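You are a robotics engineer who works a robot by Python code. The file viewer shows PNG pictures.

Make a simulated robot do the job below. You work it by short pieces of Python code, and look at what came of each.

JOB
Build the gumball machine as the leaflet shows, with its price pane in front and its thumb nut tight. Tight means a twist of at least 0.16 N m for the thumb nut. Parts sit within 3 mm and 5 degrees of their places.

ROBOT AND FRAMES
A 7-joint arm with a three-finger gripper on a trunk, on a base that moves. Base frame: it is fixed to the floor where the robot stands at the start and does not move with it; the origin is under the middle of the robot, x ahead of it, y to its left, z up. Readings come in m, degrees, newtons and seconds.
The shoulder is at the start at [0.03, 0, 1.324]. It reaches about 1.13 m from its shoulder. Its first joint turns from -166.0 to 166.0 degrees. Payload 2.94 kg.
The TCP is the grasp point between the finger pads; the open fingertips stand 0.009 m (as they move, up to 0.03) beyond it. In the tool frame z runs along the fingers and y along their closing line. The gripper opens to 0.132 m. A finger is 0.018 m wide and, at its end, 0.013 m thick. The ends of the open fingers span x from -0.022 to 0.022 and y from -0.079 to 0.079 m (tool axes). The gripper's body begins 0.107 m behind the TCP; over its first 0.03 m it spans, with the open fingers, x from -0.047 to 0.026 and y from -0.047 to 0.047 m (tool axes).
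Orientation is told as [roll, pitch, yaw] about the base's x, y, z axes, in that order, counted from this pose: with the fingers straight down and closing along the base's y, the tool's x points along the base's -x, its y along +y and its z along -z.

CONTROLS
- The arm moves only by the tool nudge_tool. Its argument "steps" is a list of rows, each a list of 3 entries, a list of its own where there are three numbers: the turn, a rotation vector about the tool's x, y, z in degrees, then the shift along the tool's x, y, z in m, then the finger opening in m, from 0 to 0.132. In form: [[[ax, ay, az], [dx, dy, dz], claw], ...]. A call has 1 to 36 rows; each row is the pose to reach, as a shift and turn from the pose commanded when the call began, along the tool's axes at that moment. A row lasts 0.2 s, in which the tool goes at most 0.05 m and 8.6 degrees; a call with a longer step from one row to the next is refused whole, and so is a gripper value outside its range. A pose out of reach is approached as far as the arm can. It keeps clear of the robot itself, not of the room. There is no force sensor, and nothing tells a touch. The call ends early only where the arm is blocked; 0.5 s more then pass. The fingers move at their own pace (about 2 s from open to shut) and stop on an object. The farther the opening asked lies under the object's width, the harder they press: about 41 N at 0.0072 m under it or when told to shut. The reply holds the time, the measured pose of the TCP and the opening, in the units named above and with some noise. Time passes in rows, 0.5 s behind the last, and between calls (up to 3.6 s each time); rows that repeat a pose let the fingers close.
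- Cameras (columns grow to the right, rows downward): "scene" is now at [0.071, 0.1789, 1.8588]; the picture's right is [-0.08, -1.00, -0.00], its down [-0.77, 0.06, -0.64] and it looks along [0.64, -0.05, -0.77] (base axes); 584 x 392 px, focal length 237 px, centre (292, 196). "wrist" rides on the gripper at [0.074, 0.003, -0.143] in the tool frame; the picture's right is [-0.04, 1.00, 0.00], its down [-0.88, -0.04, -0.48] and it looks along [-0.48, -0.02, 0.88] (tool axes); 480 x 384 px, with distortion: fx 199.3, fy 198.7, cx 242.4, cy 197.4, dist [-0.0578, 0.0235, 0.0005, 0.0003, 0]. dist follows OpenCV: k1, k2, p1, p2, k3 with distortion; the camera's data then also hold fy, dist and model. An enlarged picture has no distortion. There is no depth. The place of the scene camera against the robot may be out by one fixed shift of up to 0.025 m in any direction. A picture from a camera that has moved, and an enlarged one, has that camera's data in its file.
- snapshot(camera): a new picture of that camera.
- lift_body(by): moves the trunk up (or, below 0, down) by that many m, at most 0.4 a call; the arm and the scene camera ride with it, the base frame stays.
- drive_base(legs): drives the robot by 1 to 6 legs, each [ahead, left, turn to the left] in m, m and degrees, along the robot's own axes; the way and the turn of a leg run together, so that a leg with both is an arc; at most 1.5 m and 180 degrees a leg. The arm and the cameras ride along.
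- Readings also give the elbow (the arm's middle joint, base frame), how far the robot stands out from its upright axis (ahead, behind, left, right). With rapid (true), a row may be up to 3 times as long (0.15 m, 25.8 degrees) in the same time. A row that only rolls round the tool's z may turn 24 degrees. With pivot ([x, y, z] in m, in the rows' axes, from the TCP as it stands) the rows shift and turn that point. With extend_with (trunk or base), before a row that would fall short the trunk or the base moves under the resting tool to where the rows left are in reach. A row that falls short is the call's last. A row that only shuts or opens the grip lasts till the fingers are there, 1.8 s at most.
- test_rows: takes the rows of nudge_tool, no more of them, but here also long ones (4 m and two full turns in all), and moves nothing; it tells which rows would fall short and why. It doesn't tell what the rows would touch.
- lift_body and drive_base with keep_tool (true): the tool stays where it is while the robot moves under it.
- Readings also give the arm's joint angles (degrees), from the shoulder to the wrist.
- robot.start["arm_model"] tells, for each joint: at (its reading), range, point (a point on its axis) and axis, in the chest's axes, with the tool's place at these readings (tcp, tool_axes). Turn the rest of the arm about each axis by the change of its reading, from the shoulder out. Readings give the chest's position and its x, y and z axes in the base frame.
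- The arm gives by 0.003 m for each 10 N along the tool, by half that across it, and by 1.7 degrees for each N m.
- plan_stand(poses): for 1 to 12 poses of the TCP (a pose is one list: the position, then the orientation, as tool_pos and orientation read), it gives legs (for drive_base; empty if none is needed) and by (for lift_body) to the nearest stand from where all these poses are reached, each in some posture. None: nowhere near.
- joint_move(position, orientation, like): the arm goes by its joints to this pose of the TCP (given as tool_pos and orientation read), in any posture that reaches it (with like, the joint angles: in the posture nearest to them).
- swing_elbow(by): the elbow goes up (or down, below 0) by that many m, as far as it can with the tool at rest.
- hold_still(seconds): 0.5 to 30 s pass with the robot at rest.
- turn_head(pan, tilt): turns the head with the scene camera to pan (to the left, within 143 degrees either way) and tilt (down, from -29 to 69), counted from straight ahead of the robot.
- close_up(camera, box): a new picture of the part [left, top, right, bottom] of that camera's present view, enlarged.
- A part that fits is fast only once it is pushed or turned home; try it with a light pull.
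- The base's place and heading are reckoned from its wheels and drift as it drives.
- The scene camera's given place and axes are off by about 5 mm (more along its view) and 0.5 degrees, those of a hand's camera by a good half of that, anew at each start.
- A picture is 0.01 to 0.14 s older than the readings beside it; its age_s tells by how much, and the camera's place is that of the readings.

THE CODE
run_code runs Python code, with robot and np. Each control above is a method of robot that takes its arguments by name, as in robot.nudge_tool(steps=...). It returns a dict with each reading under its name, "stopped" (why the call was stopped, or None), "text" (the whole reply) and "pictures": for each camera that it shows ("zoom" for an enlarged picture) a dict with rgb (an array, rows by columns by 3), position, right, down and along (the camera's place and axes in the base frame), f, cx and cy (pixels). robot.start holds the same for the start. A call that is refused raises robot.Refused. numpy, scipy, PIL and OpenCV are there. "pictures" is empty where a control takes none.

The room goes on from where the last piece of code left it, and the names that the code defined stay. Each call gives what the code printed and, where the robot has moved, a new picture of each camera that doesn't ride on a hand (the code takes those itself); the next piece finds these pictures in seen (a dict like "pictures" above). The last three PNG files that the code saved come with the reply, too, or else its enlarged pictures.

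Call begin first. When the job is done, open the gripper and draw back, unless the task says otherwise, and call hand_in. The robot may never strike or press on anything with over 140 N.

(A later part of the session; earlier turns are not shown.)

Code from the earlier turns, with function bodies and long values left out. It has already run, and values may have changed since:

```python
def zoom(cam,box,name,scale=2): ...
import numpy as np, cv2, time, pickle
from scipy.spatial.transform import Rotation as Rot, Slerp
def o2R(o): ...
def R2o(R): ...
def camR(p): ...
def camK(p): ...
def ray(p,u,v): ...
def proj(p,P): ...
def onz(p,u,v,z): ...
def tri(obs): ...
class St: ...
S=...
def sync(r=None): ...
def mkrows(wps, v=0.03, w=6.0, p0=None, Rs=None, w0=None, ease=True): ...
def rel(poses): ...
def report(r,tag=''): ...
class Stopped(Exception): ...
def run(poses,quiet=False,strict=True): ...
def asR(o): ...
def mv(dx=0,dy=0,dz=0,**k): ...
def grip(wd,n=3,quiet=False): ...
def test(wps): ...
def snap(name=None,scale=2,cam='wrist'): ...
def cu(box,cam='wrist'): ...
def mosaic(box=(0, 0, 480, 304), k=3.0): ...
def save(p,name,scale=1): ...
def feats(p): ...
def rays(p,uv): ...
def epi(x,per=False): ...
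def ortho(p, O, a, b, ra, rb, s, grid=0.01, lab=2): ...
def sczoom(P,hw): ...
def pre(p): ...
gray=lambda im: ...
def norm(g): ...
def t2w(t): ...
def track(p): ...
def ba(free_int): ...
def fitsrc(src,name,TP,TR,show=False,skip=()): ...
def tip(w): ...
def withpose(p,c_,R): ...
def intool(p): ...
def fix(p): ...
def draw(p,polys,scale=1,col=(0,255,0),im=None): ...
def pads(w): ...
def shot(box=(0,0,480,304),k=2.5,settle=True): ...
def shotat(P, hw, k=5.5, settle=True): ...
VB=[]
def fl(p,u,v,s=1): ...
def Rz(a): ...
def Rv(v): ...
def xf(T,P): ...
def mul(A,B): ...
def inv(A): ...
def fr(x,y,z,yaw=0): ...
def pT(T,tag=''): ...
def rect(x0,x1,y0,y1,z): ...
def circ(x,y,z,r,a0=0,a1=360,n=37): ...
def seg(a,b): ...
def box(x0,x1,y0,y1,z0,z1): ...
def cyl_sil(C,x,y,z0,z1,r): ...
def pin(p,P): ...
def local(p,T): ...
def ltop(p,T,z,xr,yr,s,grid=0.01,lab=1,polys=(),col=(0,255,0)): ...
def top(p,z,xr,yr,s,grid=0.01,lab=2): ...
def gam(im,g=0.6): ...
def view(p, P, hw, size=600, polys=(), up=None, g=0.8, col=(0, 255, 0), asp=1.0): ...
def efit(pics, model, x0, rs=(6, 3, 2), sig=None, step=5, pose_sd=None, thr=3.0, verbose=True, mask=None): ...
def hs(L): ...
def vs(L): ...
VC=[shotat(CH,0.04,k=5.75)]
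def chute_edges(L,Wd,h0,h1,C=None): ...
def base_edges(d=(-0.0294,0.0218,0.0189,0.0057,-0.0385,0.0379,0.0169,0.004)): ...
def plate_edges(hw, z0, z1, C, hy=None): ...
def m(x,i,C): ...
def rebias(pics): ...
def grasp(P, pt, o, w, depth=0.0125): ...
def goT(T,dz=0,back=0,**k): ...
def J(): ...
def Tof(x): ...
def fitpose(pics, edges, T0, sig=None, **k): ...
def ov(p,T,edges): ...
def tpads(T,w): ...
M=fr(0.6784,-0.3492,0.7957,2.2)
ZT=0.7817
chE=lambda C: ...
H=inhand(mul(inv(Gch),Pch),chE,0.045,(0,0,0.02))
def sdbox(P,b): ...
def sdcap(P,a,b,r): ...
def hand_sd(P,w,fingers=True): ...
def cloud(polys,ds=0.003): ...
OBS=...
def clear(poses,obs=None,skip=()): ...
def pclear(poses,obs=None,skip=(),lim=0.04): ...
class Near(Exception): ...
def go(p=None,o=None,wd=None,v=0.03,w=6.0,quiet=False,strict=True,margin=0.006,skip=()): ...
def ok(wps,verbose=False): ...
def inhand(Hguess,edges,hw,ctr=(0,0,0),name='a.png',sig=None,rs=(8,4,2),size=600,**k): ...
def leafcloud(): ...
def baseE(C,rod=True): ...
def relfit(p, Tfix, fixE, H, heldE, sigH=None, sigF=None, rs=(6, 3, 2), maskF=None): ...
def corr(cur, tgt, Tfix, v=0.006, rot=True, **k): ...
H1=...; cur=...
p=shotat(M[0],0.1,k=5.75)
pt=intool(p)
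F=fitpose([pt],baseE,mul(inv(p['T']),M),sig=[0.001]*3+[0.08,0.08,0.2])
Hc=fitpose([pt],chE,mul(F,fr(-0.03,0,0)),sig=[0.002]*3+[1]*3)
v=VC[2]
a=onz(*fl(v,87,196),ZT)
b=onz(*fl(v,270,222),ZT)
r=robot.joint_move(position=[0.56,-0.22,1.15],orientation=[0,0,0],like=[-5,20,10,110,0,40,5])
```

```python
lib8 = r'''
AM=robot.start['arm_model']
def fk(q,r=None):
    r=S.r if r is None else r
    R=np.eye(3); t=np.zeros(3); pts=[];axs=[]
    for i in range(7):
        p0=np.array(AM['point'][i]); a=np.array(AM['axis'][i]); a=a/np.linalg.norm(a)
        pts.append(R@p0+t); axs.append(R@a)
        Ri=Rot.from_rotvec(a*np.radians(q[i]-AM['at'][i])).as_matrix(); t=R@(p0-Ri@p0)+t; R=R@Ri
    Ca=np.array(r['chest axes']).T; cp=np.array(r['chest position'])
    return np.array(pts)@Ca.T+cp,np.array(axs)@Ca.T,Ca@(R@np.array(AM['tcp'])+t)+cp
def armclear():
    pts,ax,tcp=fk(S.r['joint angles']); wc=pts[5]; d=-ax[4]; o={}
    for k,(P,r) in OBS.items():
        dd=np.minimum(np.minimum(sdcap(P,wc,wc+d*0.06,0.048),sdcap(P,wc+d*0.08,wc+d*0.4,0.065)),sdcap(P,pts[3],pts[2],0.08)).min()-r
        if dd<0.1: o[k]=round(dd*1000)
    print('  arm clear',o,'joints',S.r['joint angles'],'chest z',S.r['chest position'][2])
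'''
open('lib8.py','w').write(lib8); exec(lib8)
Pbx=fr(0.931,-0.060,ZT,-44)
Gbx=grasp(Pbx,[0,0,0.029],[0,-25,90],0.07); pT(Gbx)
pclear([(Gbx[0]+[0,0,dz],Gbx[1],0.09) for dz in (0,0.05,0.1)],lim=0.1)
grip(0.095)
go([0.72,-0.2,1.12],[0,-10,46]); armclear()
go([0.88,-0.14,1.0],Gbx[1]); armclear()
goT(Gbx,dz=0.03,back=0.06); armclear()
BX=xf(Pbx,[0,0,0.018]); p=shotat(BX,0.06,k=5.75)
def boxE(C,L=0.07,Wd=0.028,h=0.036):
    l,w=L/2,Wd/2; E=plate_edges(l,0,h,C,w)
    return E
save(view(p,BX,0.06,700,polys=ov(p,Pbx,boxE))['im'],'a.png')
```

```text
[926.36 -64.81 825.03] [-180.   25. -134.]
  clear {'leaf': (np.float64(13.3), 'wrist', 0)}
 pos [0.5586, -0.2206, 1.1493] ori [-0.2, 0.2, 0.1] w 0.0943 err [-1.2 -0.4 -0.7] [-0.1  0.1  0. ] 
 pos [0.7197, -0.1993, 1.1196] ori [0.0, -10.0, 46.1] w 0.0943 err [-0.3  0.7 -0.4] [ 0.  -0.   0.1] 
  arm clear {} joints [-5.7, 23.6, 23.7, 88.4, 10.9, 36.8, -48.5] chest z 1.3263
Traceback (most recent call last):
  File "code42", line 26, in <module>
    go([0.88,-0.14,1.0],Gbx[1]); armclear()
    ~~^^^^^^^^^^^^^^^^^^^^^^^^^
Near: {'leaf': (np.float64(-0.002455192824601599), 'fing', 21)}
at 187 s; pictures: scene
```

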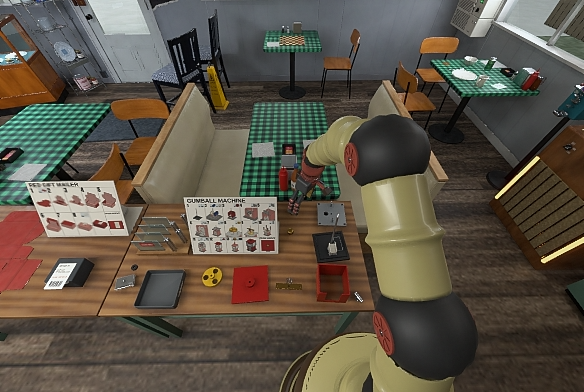

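```python
Gbx=grasp(Pbx,[0,-0.005,0.031],[0,-35,90],0.07); pT(Gbx)
OBS['door']=(cloud([xf(fr(0.93,-0.175,ZT,30),e) for e in box(-0.04,0.04,-0.008,0.035,0,0.055)]),0.002)
pclear([(Gbx[0]+[0,0,dz],Gbx[1],0.09) for dz in (0,0.05,0.1)],lim=0.1)
go([0.86,-0.21,1.06],[0,-25,46]); armclear()
go([0.9,-0.13,0.92],Gbx[1]); armclear()
goT(Gbx,dz=0.02,back=0.05); armclear()
BX=xf(Pbx,[0,0,0.018]); p=shotat(BX,0.06,k=5.75)
def boxE(C,L=0.07,Wd=0.028,h=0.036):
    l,w=L/2,Wd/2; E=plate_edges(l,0,h,C,w)
    return E
save(view(p,BX,0.06,700,polys=ov(p,Pbx,boxE))['im'],'a.png')
```

```text
[921.23 -70.12 825.65] [-180.   35. -134.]
  clear {'leaf': (np.float64(14.3), 'body', 2), 'door': (np.float64(0.1), 'fing', 0)}
 pos [0.8602, -0.2104, 1.0617] ori [0.2, -25.0, 45.9] w 0.0943 err [ 0.2 -0.4  1.7] [ 0.1  0.1 -0. ] 
  arm clear {} joints [-0.1, 39.5, 24.3, 69.5, 33.9, 33.2, -72.3] chest z 1.3275
 pos [0.8996, -0.1301, 0.9199] ori [0.2, -35.2, 46.1] w 0.0943 err [-0.4 -0.1 -0.1] [ 0.3 -0.   0.2] 
  arm clear {} joints [-4.2, 53.1, 34.1, 51.9, 62.0, 25.8, -95.6] chest z 1.3281
 pos [0.9021, -0.0895, 0.888] ori [0.0, -35.0, 46.1] w 0.0943 err [0.8 1.3 1.4] [-0.  -0.   0.1] 
  arm clear {'leaf': 73} joints [-7.4, 58.0, 33.3, 48.2, 62.8, 23.8, -93.8] chest z 1.3269
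at 192 s; pictures: scene, a.png
```

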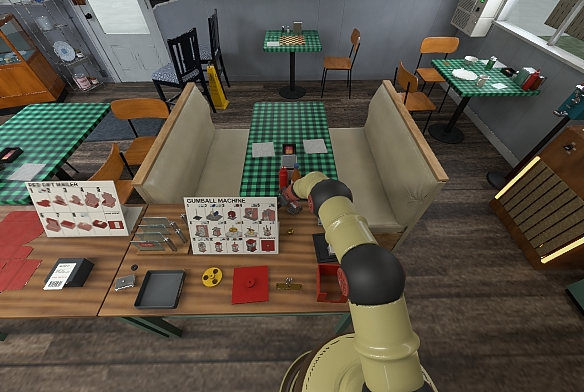

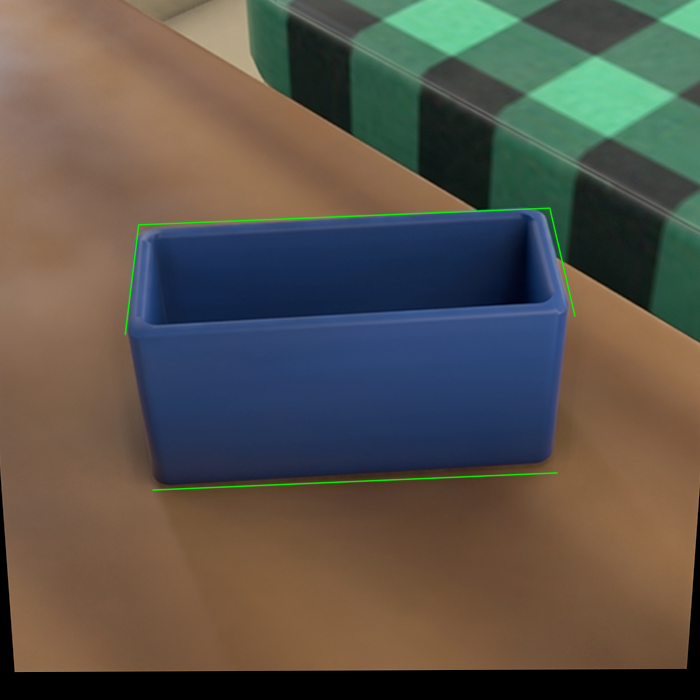

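```python
src=open('lib5.py').read()
src=src.replace("        L=model(x[:nx],i,C); A=","        _SC.update(i=i,n=0,on=True)\n        try: L=model(x[:nx],i,C)\n        finally: _SC['on']=False\n        A=").replace("    for R_ in rs:\n        data=[]","    for R_ in rs:\n        data=[]; _SC['c']={}")
src+=r'''
from scipy.spatial import ConvexHull
_SC=dict(i=0,n=0,on=False,c={})
def frz(fn):
    if not _SC['on']: return fn()
    k=(_SC['i'],_SC['n']); _SC['n']+=1
    if k not in _SC['c']: _SC['c'][k]=fn()
    return _SC['c'][k]
def sil(P,C):
    def idx():
        a=P.mean(0)-C; a=a/np.linalg.norm(a); u=np.cross(a,[0.3,0.5,0.81]); u/=np.linalg.norm(u); v=np.cross(a,u); Q=P-C
        h=ConvexHull(np.c_[Q@u,Q@v]/(Q@a)[:,None]).vertices; return np.r_[h,h[0]]
    return P[frz(idx)]
def rrect(l,w,r,z,n=4):
    return np.vstack([circ(sx*(l-r),sy*(w-r),z,r,a,a+90,n) for sx,sy,a in((1,1,0),(-1,1,90),(-1,-1,180),(1,-1,270))])
def rbox(l,w,z0,z1,r,b):
    return np.vstack([rrect(l-b,w-b,max(r-b,1e-4),z0),rrect(l,w,r,z0+b),rrect(l,w,r,z1-b),rrect(l-b,w-b,max(r-b,1e-4),z1)])
'''
open('lib5.py','w').write(src); exec(src)
s6=open('lib6.py').read().replace("for e in edges(xf(inv(T),C))]\n    x=efit","for e in edges(frz(lambda: xf(inv(T),C)))]\n    x=efit"); open('lib6.py','w').write(s6); exec(s6)
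def boxE(C,L=0.07,Wd=0.028,h=0.036): return [sil(rbox(L/2,Wd/2,0,h,0.0025,0.0006),C)]
def m(x,i,C):
    T=fr(*x[:4]); return [xf(T,e) for e in boxE(frz(lambda: xf(inv(T),C)),*x[4:])]
x=efit([VC[2],p],m,[0.931,-0.06,ZT,-44,0.07,0.028,0.036],sig=[.01,.01,.0005,5,.002,.001,.003],rs=(10,4,2),pose_sd=0.0005); print(x*1000,efit.sd*1000)
ims=[view(v,BX,0.05,500,polys=m(x,0,v['position']))['im'] for v in efit.cams]
pd=shotat([0.93,-0.17,0.81],0.06,k=5.75,settle=False)
DR=np.array([0.93,-0.175,0.805])
save(vs([hs(ims),hs([view(v,DR,0.06,600,up=[0,0,1])['im'] for v in (VC[2],pd)])]),'a.png')
```

```text
fit: inliers ['115/123', '205/222'] med [0.18, 0.18]
  cam shifts mm [[0.07, 0.12, 0.07], [-0.07, -0.12, -0.06]]
[   931.267     -59.22      781.6909 -42602.4269     69.7878     27.548      35.457 ] [  0.5275   0.5476   0.4781 160.2007   0.2133   0.3977   0.3714]
at 192 s; pictures: a.png
```

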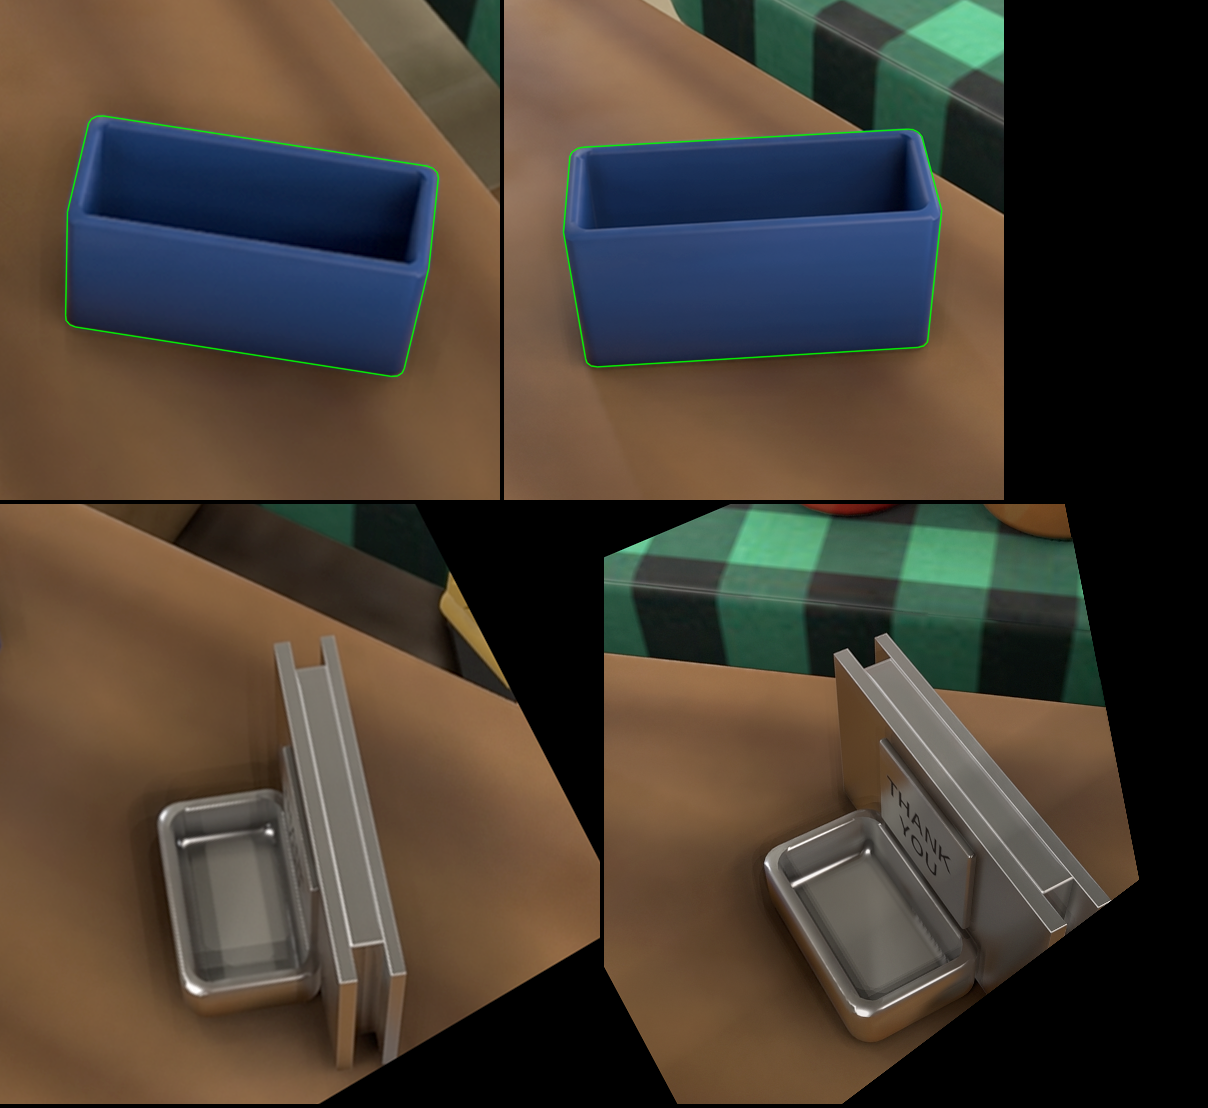

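```python
Pbx=fr(*x[:4])
q0,q1=[view(v,DR,0.06,600,up=[0,0,1]) for v in (VC[2],pd)]
PP=[]
for a,b in [((274,644),(834,654)),((335,636),(886,633)),((339,982),(1054,933)),((390,974),(1102,907)),((296,669),(864,669)),((326,666),(892,659)),((351,945),(1043,893)),((383,941),(1072,879)),((283,746),(881,741))]:
    X,e=tri([(q0,a[0],a[1]-504),(q1,b[0]-604,b[1]-504)]); PP.append(X); print(X,e[0])
print(onz(q0,338,1067-504,ZT))
```

```text
[ 0.95   -0.1596  0.8254] 0.00018364069606197254
[ 0.9574 -0.1693  0.825 ] 0.0003670713877231473
[ 0.8895 -0.2024  0.8264] 2.2989345492760384e-05
[ 0.8947 -0.21    0.8268] 1.4705347351648547e-06
[ 0.947  -0.1659  0.8247] 0.00018542575569293877
[ 0.95   -0.171   0.8251] 0.00011909565521406853
[ 0.8979 -0.2009  0.8247] 0.00010434789638097385
[ 0.9013 -0.2057  0.8244] 0.00012222809943228
[ 0.932  -0.1705  0.8211] 4.3996122163836315e-05
[ 0.8911 -0.2023  0.7817]
at 192 s; pictures: none, as the robot has not moved
```

```python
Pdr=fr(0.9235,-0.1855,ZT,-54.7)
OBS['door']=(cloud([xf(Pdr,e) for e in box(-0.006,0.006,-0.037,0.037,0,0.044)+box(-0.033,-0.006,-0.021,0.021,0,0.014)]),0.001)
Gbx=grasp(Pbx,[0,-0.005,0.031],[0,-35,90],0.07)
grip(0.088)
pclear([(Gbx[0]-Gbx[1][:,2]*b,Gbx[1],0.088) for b in (0,0.02,0.05)],lim=0.1)
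goT(Gbx,back=0.04); goT(Gbx,v=0.012); armclear()
grip(0.065,4); mv(dz=0.03,v=0.012)
bxE=lambda C: boxE(C,0.0698,0.0277,0.0356)
H=inhand(mul(inv(Gbx),Pbx),bxE,0.055,(0,0,0.018))
```

```text
pos [0.9027, -0.0899, 0.8858] ori [0.1, -34.9, 46.1] w 0.0879 err [ 1.4  0.9 -0.8] [-0.   0.1  0.2] 
  clear {'leaf': (np.float64(24.7), 'body', 2), 'door': (np.float64(33.1), 'fing', 1)}
 pos [0.9069, -0.0866, 0.8598] ori [0.1, -34.7, 47.1] w 0.0879 err [ 0.7 -0.1  1.4] [-0.2  0.3 -0.2] 
 pos [0.9229, -0.0711, 0.8258] ori [0.1, -34.7, 47.1] w 0.0879 err [ 1.2 -1.5  0.2] [-0.2  0.3 -0.2] 
  arm clear {'leaf': 36} joints [-8.6, 71.1, 26.7, 39.8, 58.6, 24.6, -89.1] chest z 1.3271
 pos [0.921, -0.0703, 0.8274] ori [-0.1, -35.4, 47.2] w 0.0698 err [-0.7 -0.7  1.8] [ 0.2 -0.3 -0.3] 
 pos [0.9233, -0.0692, 0.8578] ori [0.1, -35.1, 47.1] w 0.0698 err [1.6 0.4 2.2] [ 0.1 -0.  -0.2] 
  fit: inliers ['213/282'] med [0.39]
  delta mm [-0.25  0.67 -2.03] deg [0.04 0.45 0.35] sd [0.08 0.28 0.11 0.78 0.22 0.29]
at 201 s; pictures: scene, a.png
```

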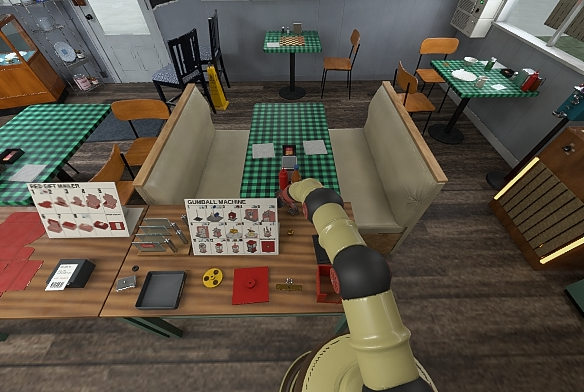

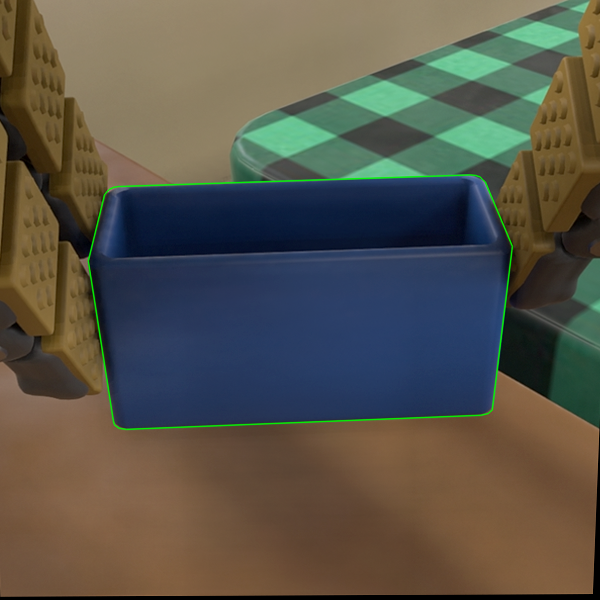

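```python
s7=open('lib7.py').read().replace("    return D\n","    if HELD is not None: D['held']=sdbox(xf(inv(HELD[0]),P),HELD[1])\n    return D\n").replace("if 'OBS' not in globals(): OBS={}","if 'OBS' not in globals(): OBS={}\nif 'HELD' not in globals(): HELD=None")
open('lib7.py','w').write(s7); exec(s7)
HELD=(H,[-0.035,0.035,-0.014,0.014,0,0.036])
OBS['chute']=(cloud([xf(mul(M,fr(-0.03,0,0)),e) for e in chE(None)]),0.0)
Tgt=mul(M,fr(0.005,-0.039,0.0005)); G=mul(Tgt,inv(H)); pT(G)
pclear([(G[0]+[0,0,dz],G[1],0.08) for dz in (0,0.02,0.04,0.08)])
go([0.89,-0.14,0.93],quiet=True); go([0.84,-0.21,1.06],quiet=True); go([0.6,-0.25,1.15],G[1],quiet=True); go([0.6,-0.44,1.13],quiet=True); armclear()
go(G[0]+[0,-0.03,0.1]); armclear(); go(G[0]+[0,0,0.018],margin=0.002); armclear()
p=shotat(M[0],0.1,k=5.75); pt,F,H1=relfit(p,M,baseE,H,bxE); cur=mul(inv(F),H1); pT(cur,'box in machine')
save(view(pt,xf(F,[0,-0.02,0]),0.1,800,polys=ov(pt,F,baseE)+ov(pt,H1,bxE))['im'],'a.png')
```

```text
[ 685.26 -402.69  842.19] [-179.45   34.96  -87.83]
  clear {'rod': (np.float64(21.0), 'held', 0), 'chute': (np.float64(4.0), 'fing', 0)}
  arm clear {} joints [30.1, 17.6, 43.1, 76.9, 32.7, 65.9, -141.9] chest z 1.3445
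 pos [0.6866, -0.4346, 0.9414] ori [-0.8, -35.0, 92.2] w 0.0698 err [ 1.3 -1.9 -0.8] [ 0.  -0.2 -0.1] 
  arm clear {} joints [26.0, 45.4, 41.3, 56.6, 36.6, 59.6, -143.3] chest z 1.344
 pos [0.6858, -0.4034, 0.8598] ori [-0.8, -35.0, 92.2] w 0.0698 err [ 0.5 -0.7 -0.4] [ 0.  -0.2 -0.1] 
  arm clear {} joints [23.5, 53.6, 42.3, 52.0, 39.8, 55.1, -145.4] chest z 1.344
  fit: inliers ['409/929'] med [0.2]
  delta mm [-0.46 -0.48  1.03] deg [-0.04 -0.   -0.03] sd [0.11 0.14 0.14 0.05 0.07 0.06]
  fit: inliers ['241/282'] med [0.29]
  delta mm [-0.01 -0.05  0.02] deg [ 0.04 -0.08  0.33] sd [0.08 0.18 0.09 0.42 0.17 0.25]
box in machine [  5.36 -39.22  17.81] [ 0.14 -0.17  0.29]
at 214 s; pictures: scene, a.png
```

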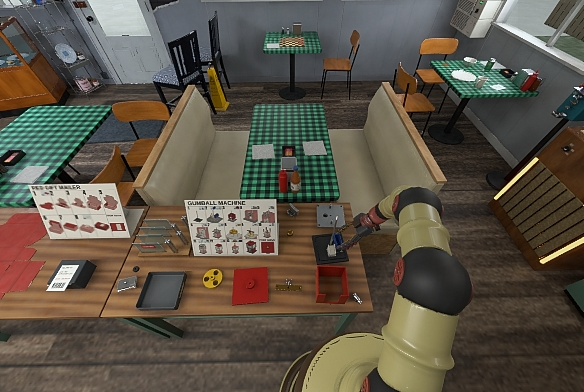

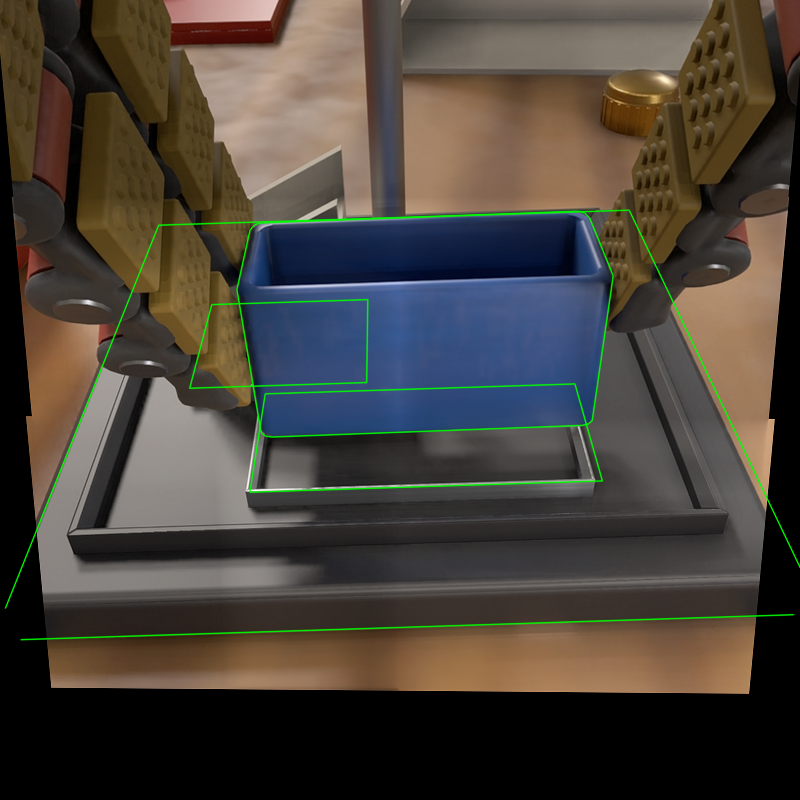

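```python
q=view(pt,xf(F,[0.005,-0.056,0.003]),0.075,1400,polys=ov(pt,F,baseE),asp=0.35,g=0.7)
save(vs([q['rgb'],q['im']]),'a.png')
ql=local(q,F)
```

```text
at 214 s; pictures: a.png
```

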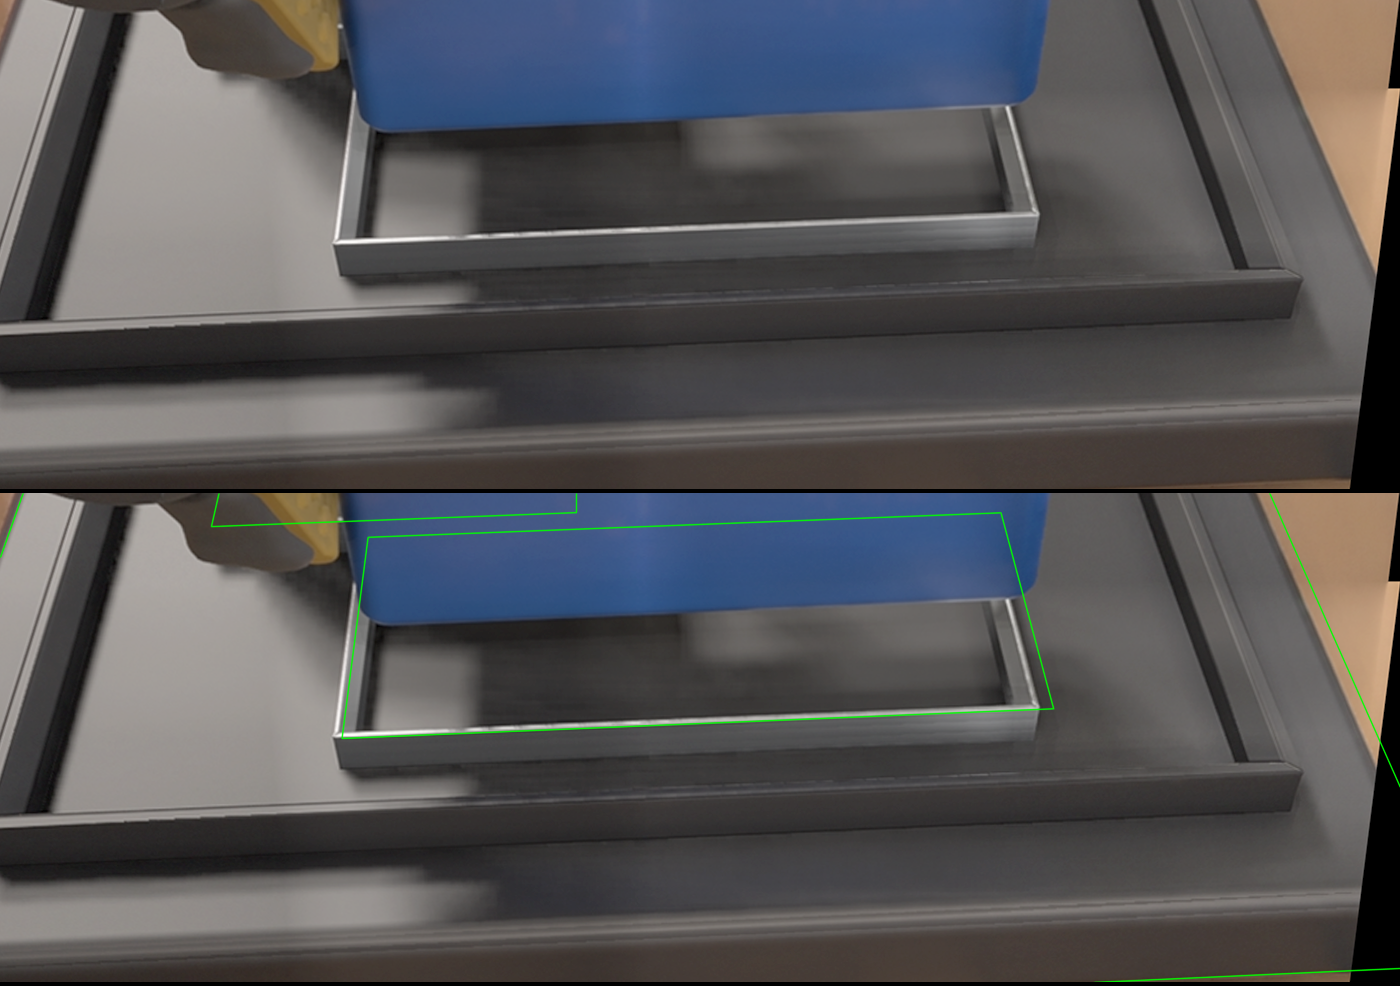

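```python
lib9 = r'''
def corners(b):
    b=np.array(b,float).reshape(3,2); return np.array([[x,y,z] for x in b[0] for y in b[1] for z in b[2]])
def handhulls(w):
    t=tip(w); o=[]
    for s,xs in((-1,[0]),(1,[-0.013,0.013])):
        for x in xs:
            o.append(corners([x-0.009,x+0.009]+sorted([s*w/2,s*(w/2+0.0135)])+[t-0.025,t]))
            o.append(corners([x-0.01,x+0.01]+sorted([s*(w/2),s*(w/2+0.021)])+[t-0.088,t-0.02]))
            o.append(np.vstack([corners([x-0.01,x+0.01]+sorted([s*(w/2+0.002),s*(w/2+0.021)])+[t-0.088,t-0.075]),corners([x-0.01,x+0.01]+sorted([s*0.024,s*0.044])+[-0.112,-0.1])]))
    return o
def mkmask(pt,hulls,dil=5):
    m=(pt['rgb'].sum(2)==0).astype(np.uint8)
    for P in hulls:
        Q=(P-pt['position'])@camR(pt)
        if Q[:,2].min()<0.005: continue
        cv2.fillConvexPoly(m,cv2.convexHull(np.clip(np.round(pin(pt,P)),-8000,8000).astype(np.int32)),1)
    m=cv2.dilate(m,np.ones((2*dil+1,2*dil+1),np.uint8))
    def f(i,uv):
        u=np.clip(np.round(uv[:,0]).astype(int),0,m.shape[1]-1); v=np.clip(np.round(uv[:,1]).astype(int),0,m.shape[0]-1); return m[v,u]==0
    return f
def relfit(p,Tfix,fixE,H=None,heldE=None,sigH=None,sigF=None,rs=(14,7,3,2),occ=(),heldmask=True,F0=None,rsH=(4,2),occH=False):
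    pt=intool(p); F0=mul(inv(p['T']),Tfix) if F0 is None else F0
    hl=handhulls(S.r['width'])+[xf(F0,o) for o in occ]
    if H is not None and HELD is not None and heldmask: hl.append(xf(H,corners(HELD[1])))
    F=fitpose([pt],fixE,F0,sig=[0.001]*3+[0.08,0.08,0.2] if sigF is None else sigF,rs=rs,mask=mkmask(pt,hl))
    H1=fitpose([pt],heldE,H,sig=[0.0005]*3+[0.5]*3 if sigH is None else sigH,rs=rsH,mask=mkmask(pt,handhulls(S.r['width']),2) if occH else None) if heldE else H
    return pt,F,H1
def corr(cur,tgt,Tfix,v=0.006,rot=True,**k):
    Dw=mul(mul(Tfix,tgt),inv(mul(Tfix,cur)))
    if not rot: Dw=(Tfix[1]@(tgt[0]-cur[0]),np.eye(3))
    Gn=mul(Dw,(S.p,S.R)); k.setdefault('margin',-1); return go(Gn[0],Gn[1],v=v,**k)
'''
open('lib9.py','w').write(lib9); exec(lib9)
def baseE(C):
    E=base_edges((-0.030,0.0219,0.0189,0.005,-0.039,0.0379,0.0169,0.005))
    return E+plate_edges(0.0797,-0.0118,-0.0015,C)
occ=[corners([-0.049,-0.011,-0.016,0.016,0,0.052])]
pt,F,H1=relfit(p,M,baseE,H,bxE,occ=occ); cur=mul(inv(F),H1); pT(cur,'box in machine')
q=view(pt,xf(F,[0.005,-0.056,0.003]),0.09,1200,polys=ov(pt,F,baseE),asp=0.45,g=0.7); save(q['im'],'a.png')
```

```text
fit: inliers ['291/922'] med [0.2]
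  delta mm [-1.3  0.6 -0.4] deg [-0.01 -0.01 -0.04] sd [0.05 0.07 0.09 0.08 0.06 0.05]
  fit: inliers ['241/282'] med [0.29]
  delta mm [-0.01 -0.05  0.02] deg [ 0.04 -0.08  0.33] sd [0.08 0.18 0.09 0.42 0.17 0.25]
box in machine [  6.21 -40.29  19.27] [ 0.11 -0.16  0.3 ]
at 214 s; pictures: a.png
```

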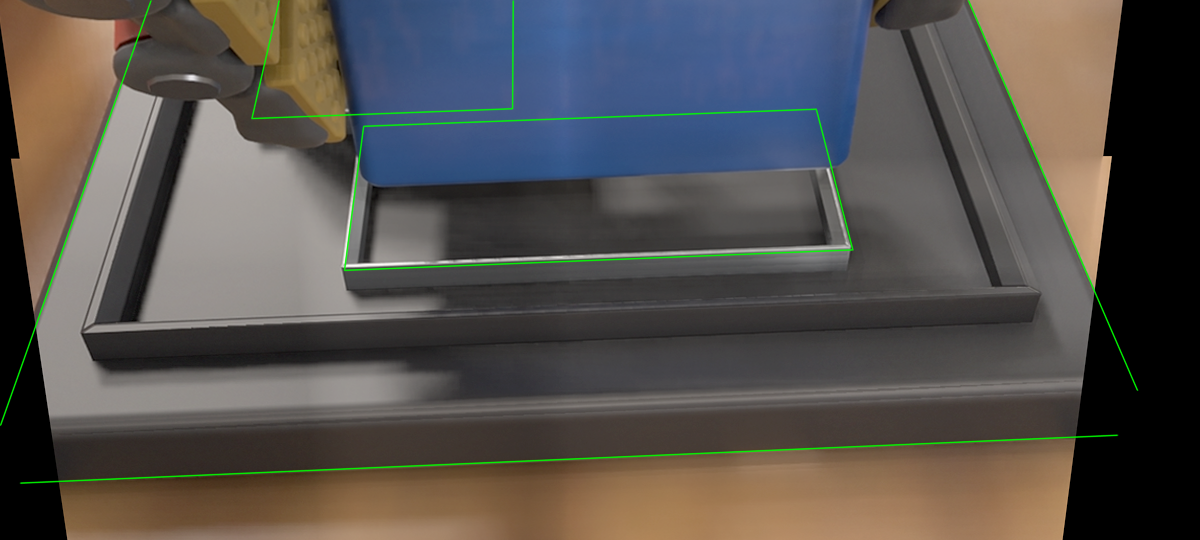

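```python
cur[0][1]=-0.0400
corr(cur,fr(0.005,-0.039,0.0065),M,rot=False)
p=shotat(M[0],0.1,k=5.75); pt,F,H1=relfit(p,M,baseE,H,bxE,occ=occ); cur=mul(inv(F),H1); pT(cur,'box in machine'); pT(mul(inv(M),mul(p['T'],H1)),'by readings')
q=view(pt,xf(F,[0.005,-0.056,0.003]),0.06,900,polys=ov(pt,F,baseE),asp=0.45,g=0.7); save(q['im'],'a.png')
```

```text
pos [0.6863, -0.4005, 0.8484] ori [-0.7, -35.0, 92.2] w 0.0698 err [2.3 1.2 1. ] [ 0.  -0.1 -0.1] 
  fit: inliers ['387/948'] med [0.18]
  delta mm [-1.23  0.27  1.34] deg [0.08 0.01 0.  ] sd [0.11 0.15 0.14 0.05 0.07 0.06]
  fit: inliers ['198/283'] med [0.35]
  delta mm [-0.06 -0.15 -0.05] deg [ 0.08  0.04 -0.02] sd [0.08 0.18 0.1  0.42 0.18 0.24]
box in machine [  6.52 -37.82   4.75] [ 0.02 -0.16 -0.13]
by readings [  5.29 -37.55   6.03] [ 0.1  -0.14 -0.13]
at 216 s; pictures: scene, a.png
```

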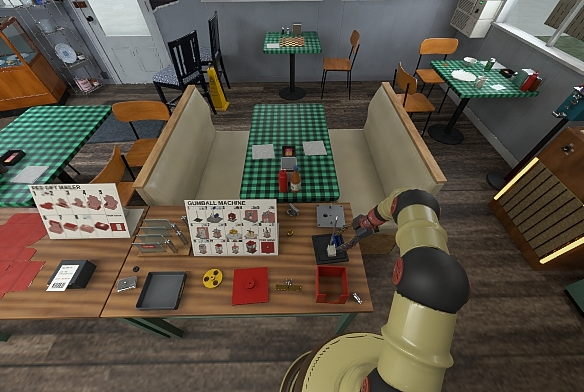

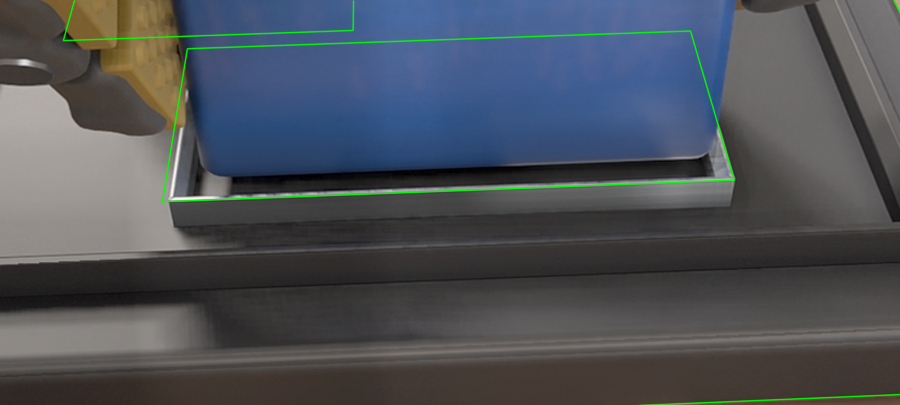

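```python
mv(dx=-0.0005,dy=-0.0007,dz=-0.0058,v=0.003,margin=-1)
p=shotat(M[0],0.1,k=5.75); pt,F,H1=relfit(p,M,baseE,H,None,occ=occ); cur=mul(inv(F),H1); pT(cur,'box in machine'); pT(mul(inv(M),mul(p['T'],H1)),'by readings')
q=view(pt,xf(F,[0.005,-0.056,0.003]),0.06,900,asp=0.45,g=0.7); save(q['im'],'a.png')
```

```text
pos [0.684, -0.4021, 0.8424] ori [-0.6, -35.1, 92.2] w 0.0698 err [0.5 0.3 0.8] [ 0.1 -0.   0. ] 
  fit: inliers ['214/937'] med [0.33]
  delta mm [-0.7   1.   -0.37] deg [ 0.   -0.05  0.2 ] sd [0.06 0.09 0.1  0.08 0.07 0.07]
box in machine [  4.06 -39.87   1.5 ] [ 0.11  0.   -0.27]
by readings [  3.51 -38.86   1.13] [ 0.11 -0.05 -0.07]
at 217 s; pictures: scene, a.png
```

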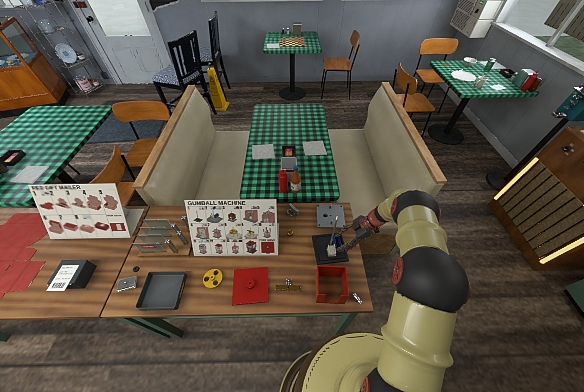

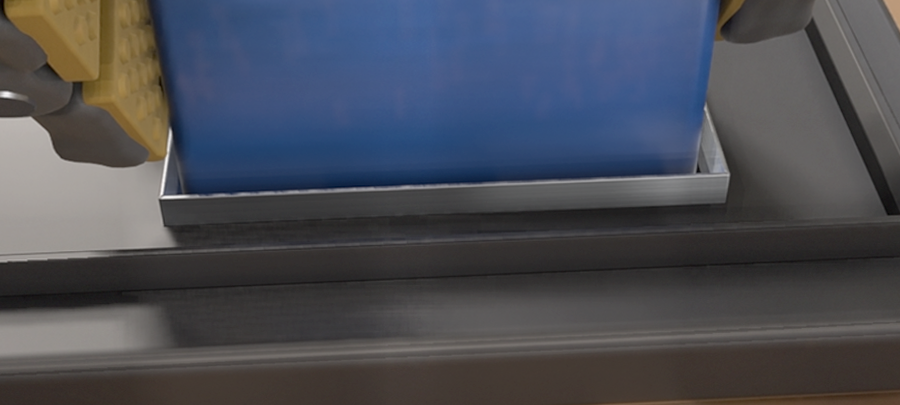

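```python
mv(dz=-0.0007,v=0.003,margin=-1,quiet=True); grip(0.082,3); HELD=None
go(S.p-S.R[:,2]*0.06,v=0.015,margin=0); grip(0.132,3)
go([0.68,-0.45,0.96],[0,0,92])
p=shotat(M[0],0.11,k=5.75); VB.append(p)
pt,F,_=relfit(p,M,baseE,occ=occ+[corners([-0.03,0.04,-0.053,-0.025,0,0.036])])
Hb=fitpose([pt],bxE,mul(F,fr(0.005,-0.039,0.0003)),sig=[0.002,0.002,0.001]+[1]*3); pT(mul(inv(F),Hb),'box in machine')
save(view(pt,xf(F,[0,0,0.01]),0.1,800,polys=ov(pt,F,baseE)+ov(pt,Hb,bxE))['im'],'a.png')
go([0.6,-0.45,1.0],quiet=True); go([0.45,-0.33,1.02],[0,0,0])
HS=np.array([0.475,-0.315,0.84]); VH=[shotat([HS,[0.42,-0.43,0.79]],0.1,k=4)]
save(VH[0]['rgb'][::-1,::-1],'b.png')
```

```text
pos [0.6843, -0.4016, 0.8416] ori [-0.5, -35.2, 92.1] w 0.0819 err [0.8 0.8 0.7] [ 0.2  0.1 -0. ] 
 pos [0.6847, -0.4356, 0.8891] ori [-0.5, -35.2, 92.1] w 0.0819 err [ 0.5  1.2 -1. ] [ 0.2  0.1 -0. ] 
 pos [0.6852, -0.4357, 0.8893] ori [-0.6, -35.2, 92.2] w 0.1315 err [ 1.   1.1 -0.8] [ 0.2 -0.   0. ] 
 pos [0.6785, -0.449, 0.9602] ori [0.3, 0.0, 92.0] w 0.1315 err [-1.5  1.   0.2] [-0.   0.3  0. ] 
  fit: inliers ['374/637'] med [0.21]
  delta mm [-1.3   0.39 -0.08] deg [ 0.05  0.03 -0.02] sd [0.06 0.09 0.17 0.06 0.07 0.05]
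  fit: inliers ['144/157'] med [0.28]
  delta mm [-0.43 -1.07  1.25] deg [-1.7   0.19  0.06] sd [0.32 0.24 0.57 0.43 0.59 0.34]
box in machine [  4.57 -40.07   1.55] [-1.7   0.19  0.06]
 pos [0.4501, -0.3277, 1.0199] ori [0.2, -0.1, -0.2] w 0.1315 err [ 0.1  2.3 -0.1] [ 0.2 -0.1 -0.2]
at 232 s; pictures: scene, a.png, b.png
```

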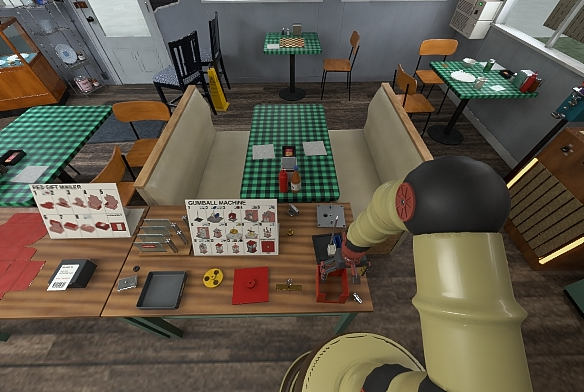

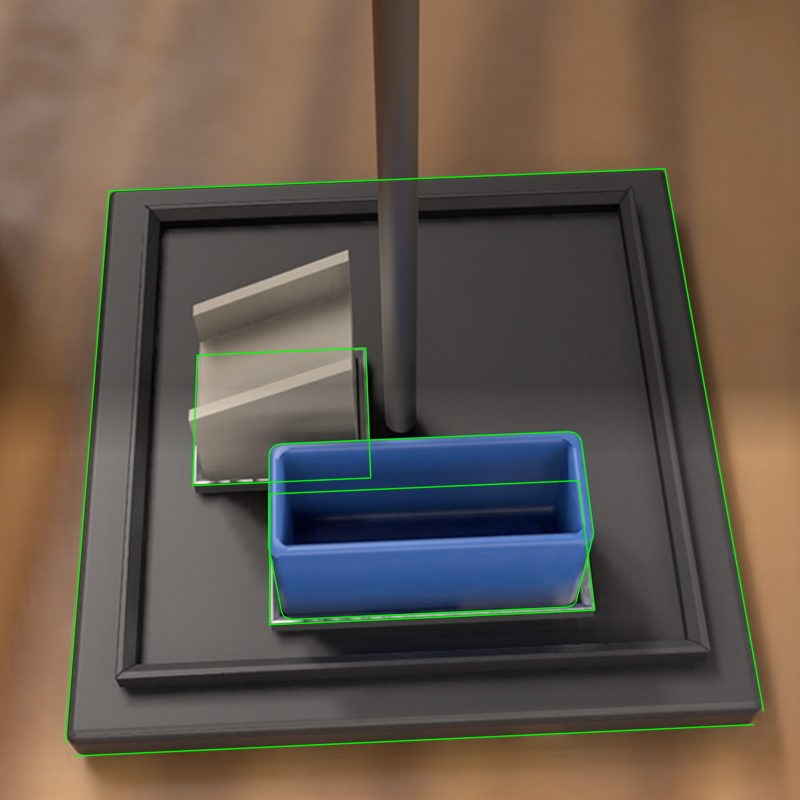

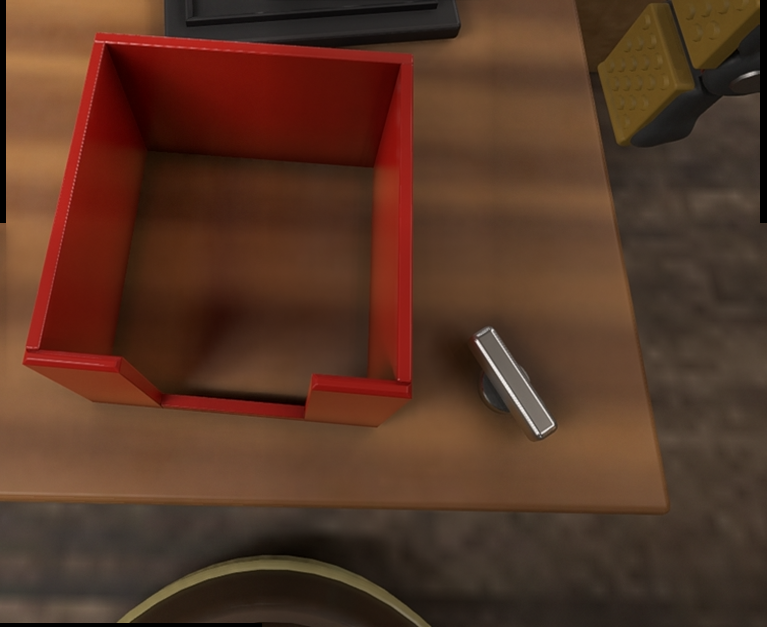

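```python
go([0.56,-0.36,1.0],[0,0,0]); p=shotat(M[0],0.11,k=5.75); VB.append(p)
def boxtop(C): return [np.vstack([rrect(0.0349,0.01385,0.0025,0.0353)]*2)[:17]]
def m(x,i,C):
    T=fr(*x[:4]); Cl=frz(lambda: xf(inv(T),C)); B=mul(T,(np.array([0.005,-0.039,0])+x[4:7],Rv(x[7:10])))
    E=[xf(T,e) for e in baseE(Cl)+cyl_sil(Cl,0,0,0.03,0.12,0.004)]
    if i>=2:
        Cb=frz(lambda: xf(inv(B),C)); s=bxE(Cb)[0]; k=frz(lambda: [j for j in range(len(s)-1) if max(s[j,2],s[j+1,2])>0.01]); E+=[xf(B,s[j:j+2]) for j in k]
    return E
x=efit(VB,m,np.r_[M[0],2.2,np.zeros(6)],rs=(12,6,3,2),pose_sd=0.0005,sig=[.01]*3+[5]+[.003]*3+[3]*3); print(x[:3],x[3],x[4:7]*1000,x[7:],efit.sd)
save(hs([view(v,xf(M,[0,-0.02,0.015]),0.06,600,polys=m(x,2,v['position']))['im'] for v in efit.cams[2:]]),'a.png')
go([0.46,-0.42,0.97],[0,0,80]); VH.append(shotat([HS,[0.42,-0.43,0.79]],0.1,k=5))
save(VH[1]['rgb'][::-1,::-1],'b.png')
```

```text
pos [0.561, -0.3606, 1.0005] ori [0.3, 0.0, -0.2] w 0.1315 err [ 1.  -0.6  0.5] [ 0.3 -0.  -0.2] 
  fit: inliers ['453/468', '468/488', '647/830', '603/702'] med [0.17, 0.17, 0.28, 0.21]
  cam shifts mm [[-0.3, 0.38, 0.18], [-0.17, 0.14, -0.03], [0.57, 0.08, 0.12], [-0.09, -0.61, -0.28]]
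[ 0.6781 -0.3488  0.7959] 2.1670886388250823 [-0.4119  0.0793  0.8171] [0.0423 0.0806 0.0942] [0.0003 0.0003 0.0003 0.0383 0.0002 0.0003 0.0002 0.6414 0.4077 0.2055]
 pos [0.4599, -0.4189, 0.9697] ori [0.1, 0.1, 80.1] w 0.1315 err [-0.1  1.1 -0.3] [-0.1  0.1  0.1]
at 238 s; pictures: scene, a.png, b.png
```

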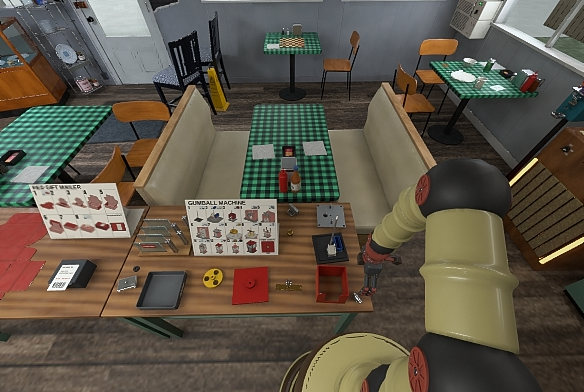

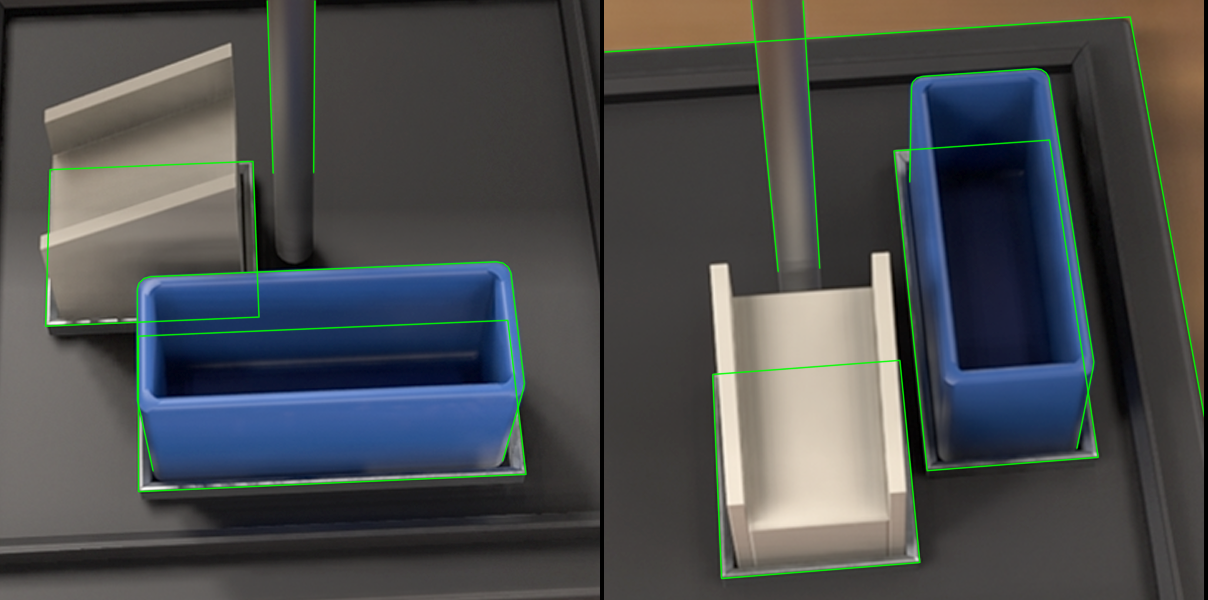

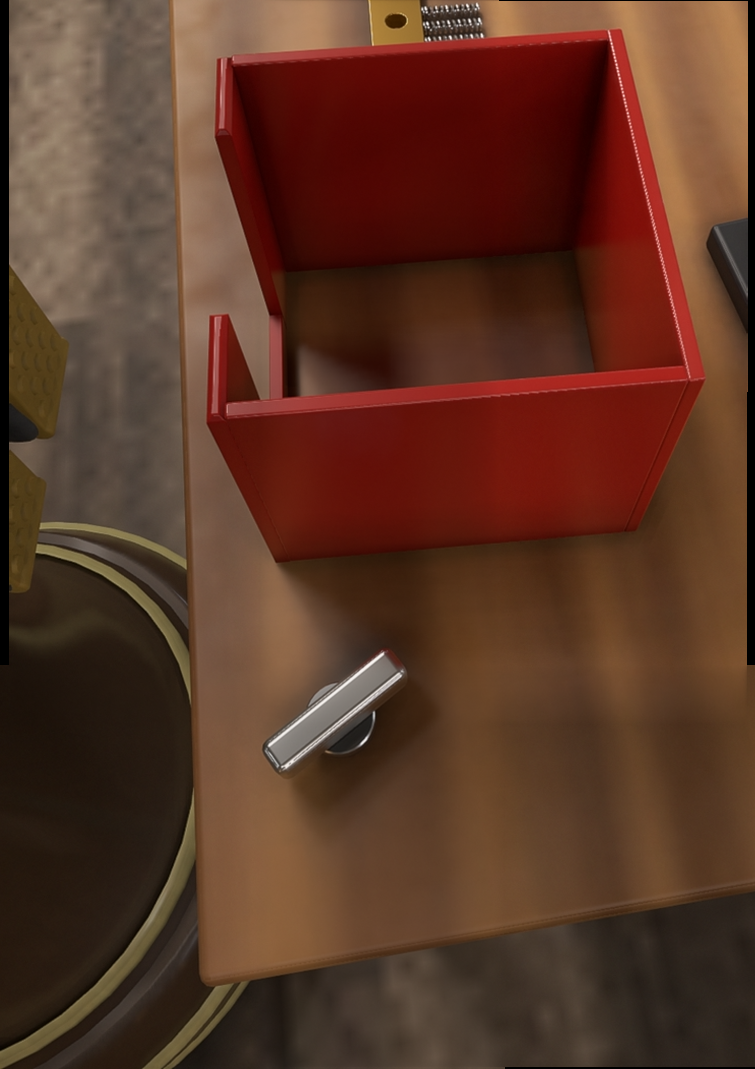

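```python
M=fr(0.6781,-0.3488,0.7959,2.17)
X=[]
for a,b in [((97,33),(622,30)),((413,55),(705,378)),((411,396),(207,421)),((24,362),(217,60)),((122,372),(216,135)),((312,390),(210,316)),((379,427),(277,562)),((162,407),(269,315))]:
    P,e=tri([fl(VH[0],*a),fl(VH[1],*b)]); X.append(P); print(P,e[0])
X=np.array(X); ctr=X[:4].mean(0); d=X[0]+X[1]-X[2]-X[3]; yaw=np.degrees(np.arctan2(d[1],d[0])); print(ctr,yaw)
print(xf(inv(fr(ctr[0],ctr[1],ZT,yaw)),X)*1000)
```

```text
[ 0.548  -0.2582  0.8896] 0.0002903329608380928
[ 0.5317 -0.382   0.8907] 8.973448693699529e-05
[ 0.4082 -0.3665  0.89  ] 0.0005662581027508599
[ 0.4237 -0.2427  0.8893] 0.0007957702777485818
[ 0.4198 -0.2746  0.8907] 7.235612185378045e-05
[ 0.4117 -0.3352  0.889 ] 0.00031823298933120745
[ 0.408  -0.3673  0.7824] 7.462167896824364e-05
[ 0.419  -0.2742  0.7929] 5.657462563440717e-05
[ 0.4779 -0.3123  0.8899] -7.127062590556027
[[ 62.8084  62.4307 107.9312]
 [ 62.0278 -62.4307 109.0401]
 [-62.4346 -62.3714 108.3267]
 [-62.4016  62.3714 107.5893]
 [-62.3733  30.1941 108.968 ]
 [-62.8567 -30.9719 107.2991]
 [-62.5845 -63.2778   0.707 ]
 [-63.1501  30.4849  11.2418]]
at 238 s; pictures: none, as the robot has not moved
```

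```python
def housE(C,hw=0.063,h=0.108,t=0.004,sl=0.031,bottom=True):
    E=[]; i=hw-t
    # outer vertical silhouette edges, top outer edges, visible bottom edges
    for sx in(-1,1):
        for sy in(-1,1):
            fx=C[0]*sx>hw; fy=C[1]*sy>hw
            if fx!=fy: E.append(seg([sx*hw,sy*hw,0.002],[sx*hw,sy*hw,h-0.002]))
    for s in(-1,1):
        if C[1]*s>hw+0.01:
            if bottom: E.append(seg([-hw,s*hw,0],[hw,s*hw,0]))
        else: E.append(seg([-hw+0.004,s*hw,h],[hw,s*hw,h]))
        if C[1]*s>i: E.append(seg([-i,s*i,h],[i,s*i,h]))
    if C[0]>hw+0.01:
        if bottom: E.append(seg([hw,-hw,0],[hw,hw,0]))
        E.append(seg([i,-i,h],[i,i,h]))
    else: E.append(seg([hw,-hw,h],[hw,hw,h]))
    if C[0]<-hw-0.01 and bottom: E.append(seg([-hw,-hw,0],[-hw,hw,0]))
    for s in(-1,1):
        E.append(seg([-i if C[0]<-hw and C[1]*s<sl or (C[0]>-hw and C[1]*s>sl) else -hw,s*sl,0.03],[-i if C[0]<-hw and C[1]*s<sl or (C[0]>-hw and C[1]*s>sl) else -hw,s*sl,h-0.004]))
    return E
def m(x,i,C):
    T=fr(*x[:4]); return [xf(T,e) for e in housE(frz(lambda: xf(inv(T),C)),*x[4:])]
x=efit(VH,m,[0.4779,-0.3123,ZT,-7.13,0.063,0.108,0.004,0.031],rs=(8,4,2),pose_sd=0.0005,sig=[.01,.01,.0005,5,.002,.003,.001,.002]); print(x*1000,efit.sd*1000)
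Ph=fr(*x[:4]); Dh=x[4:]
save(hs([view(v,HS,0.11,700,polys=m(x,0,v['position']))['im'] for v in efit.cams]),'a.png')
```

```text
fit: inliers ['237/286', '398/428'] med [0.27, 0.16]
  cam shifts mm [[-0.33, -0.2, 0.02], [0.33, 0.2, 0.01]]
[  477.7711  -312.2122   781.6736 -7194.9598    62.64     108.7495     4.9063    30.8678] [ 0.418   0.4312  0.4776 62.2891  0.1278  0.3426  0.1377  0.3099]
at 238 s; pictures: a.png
```

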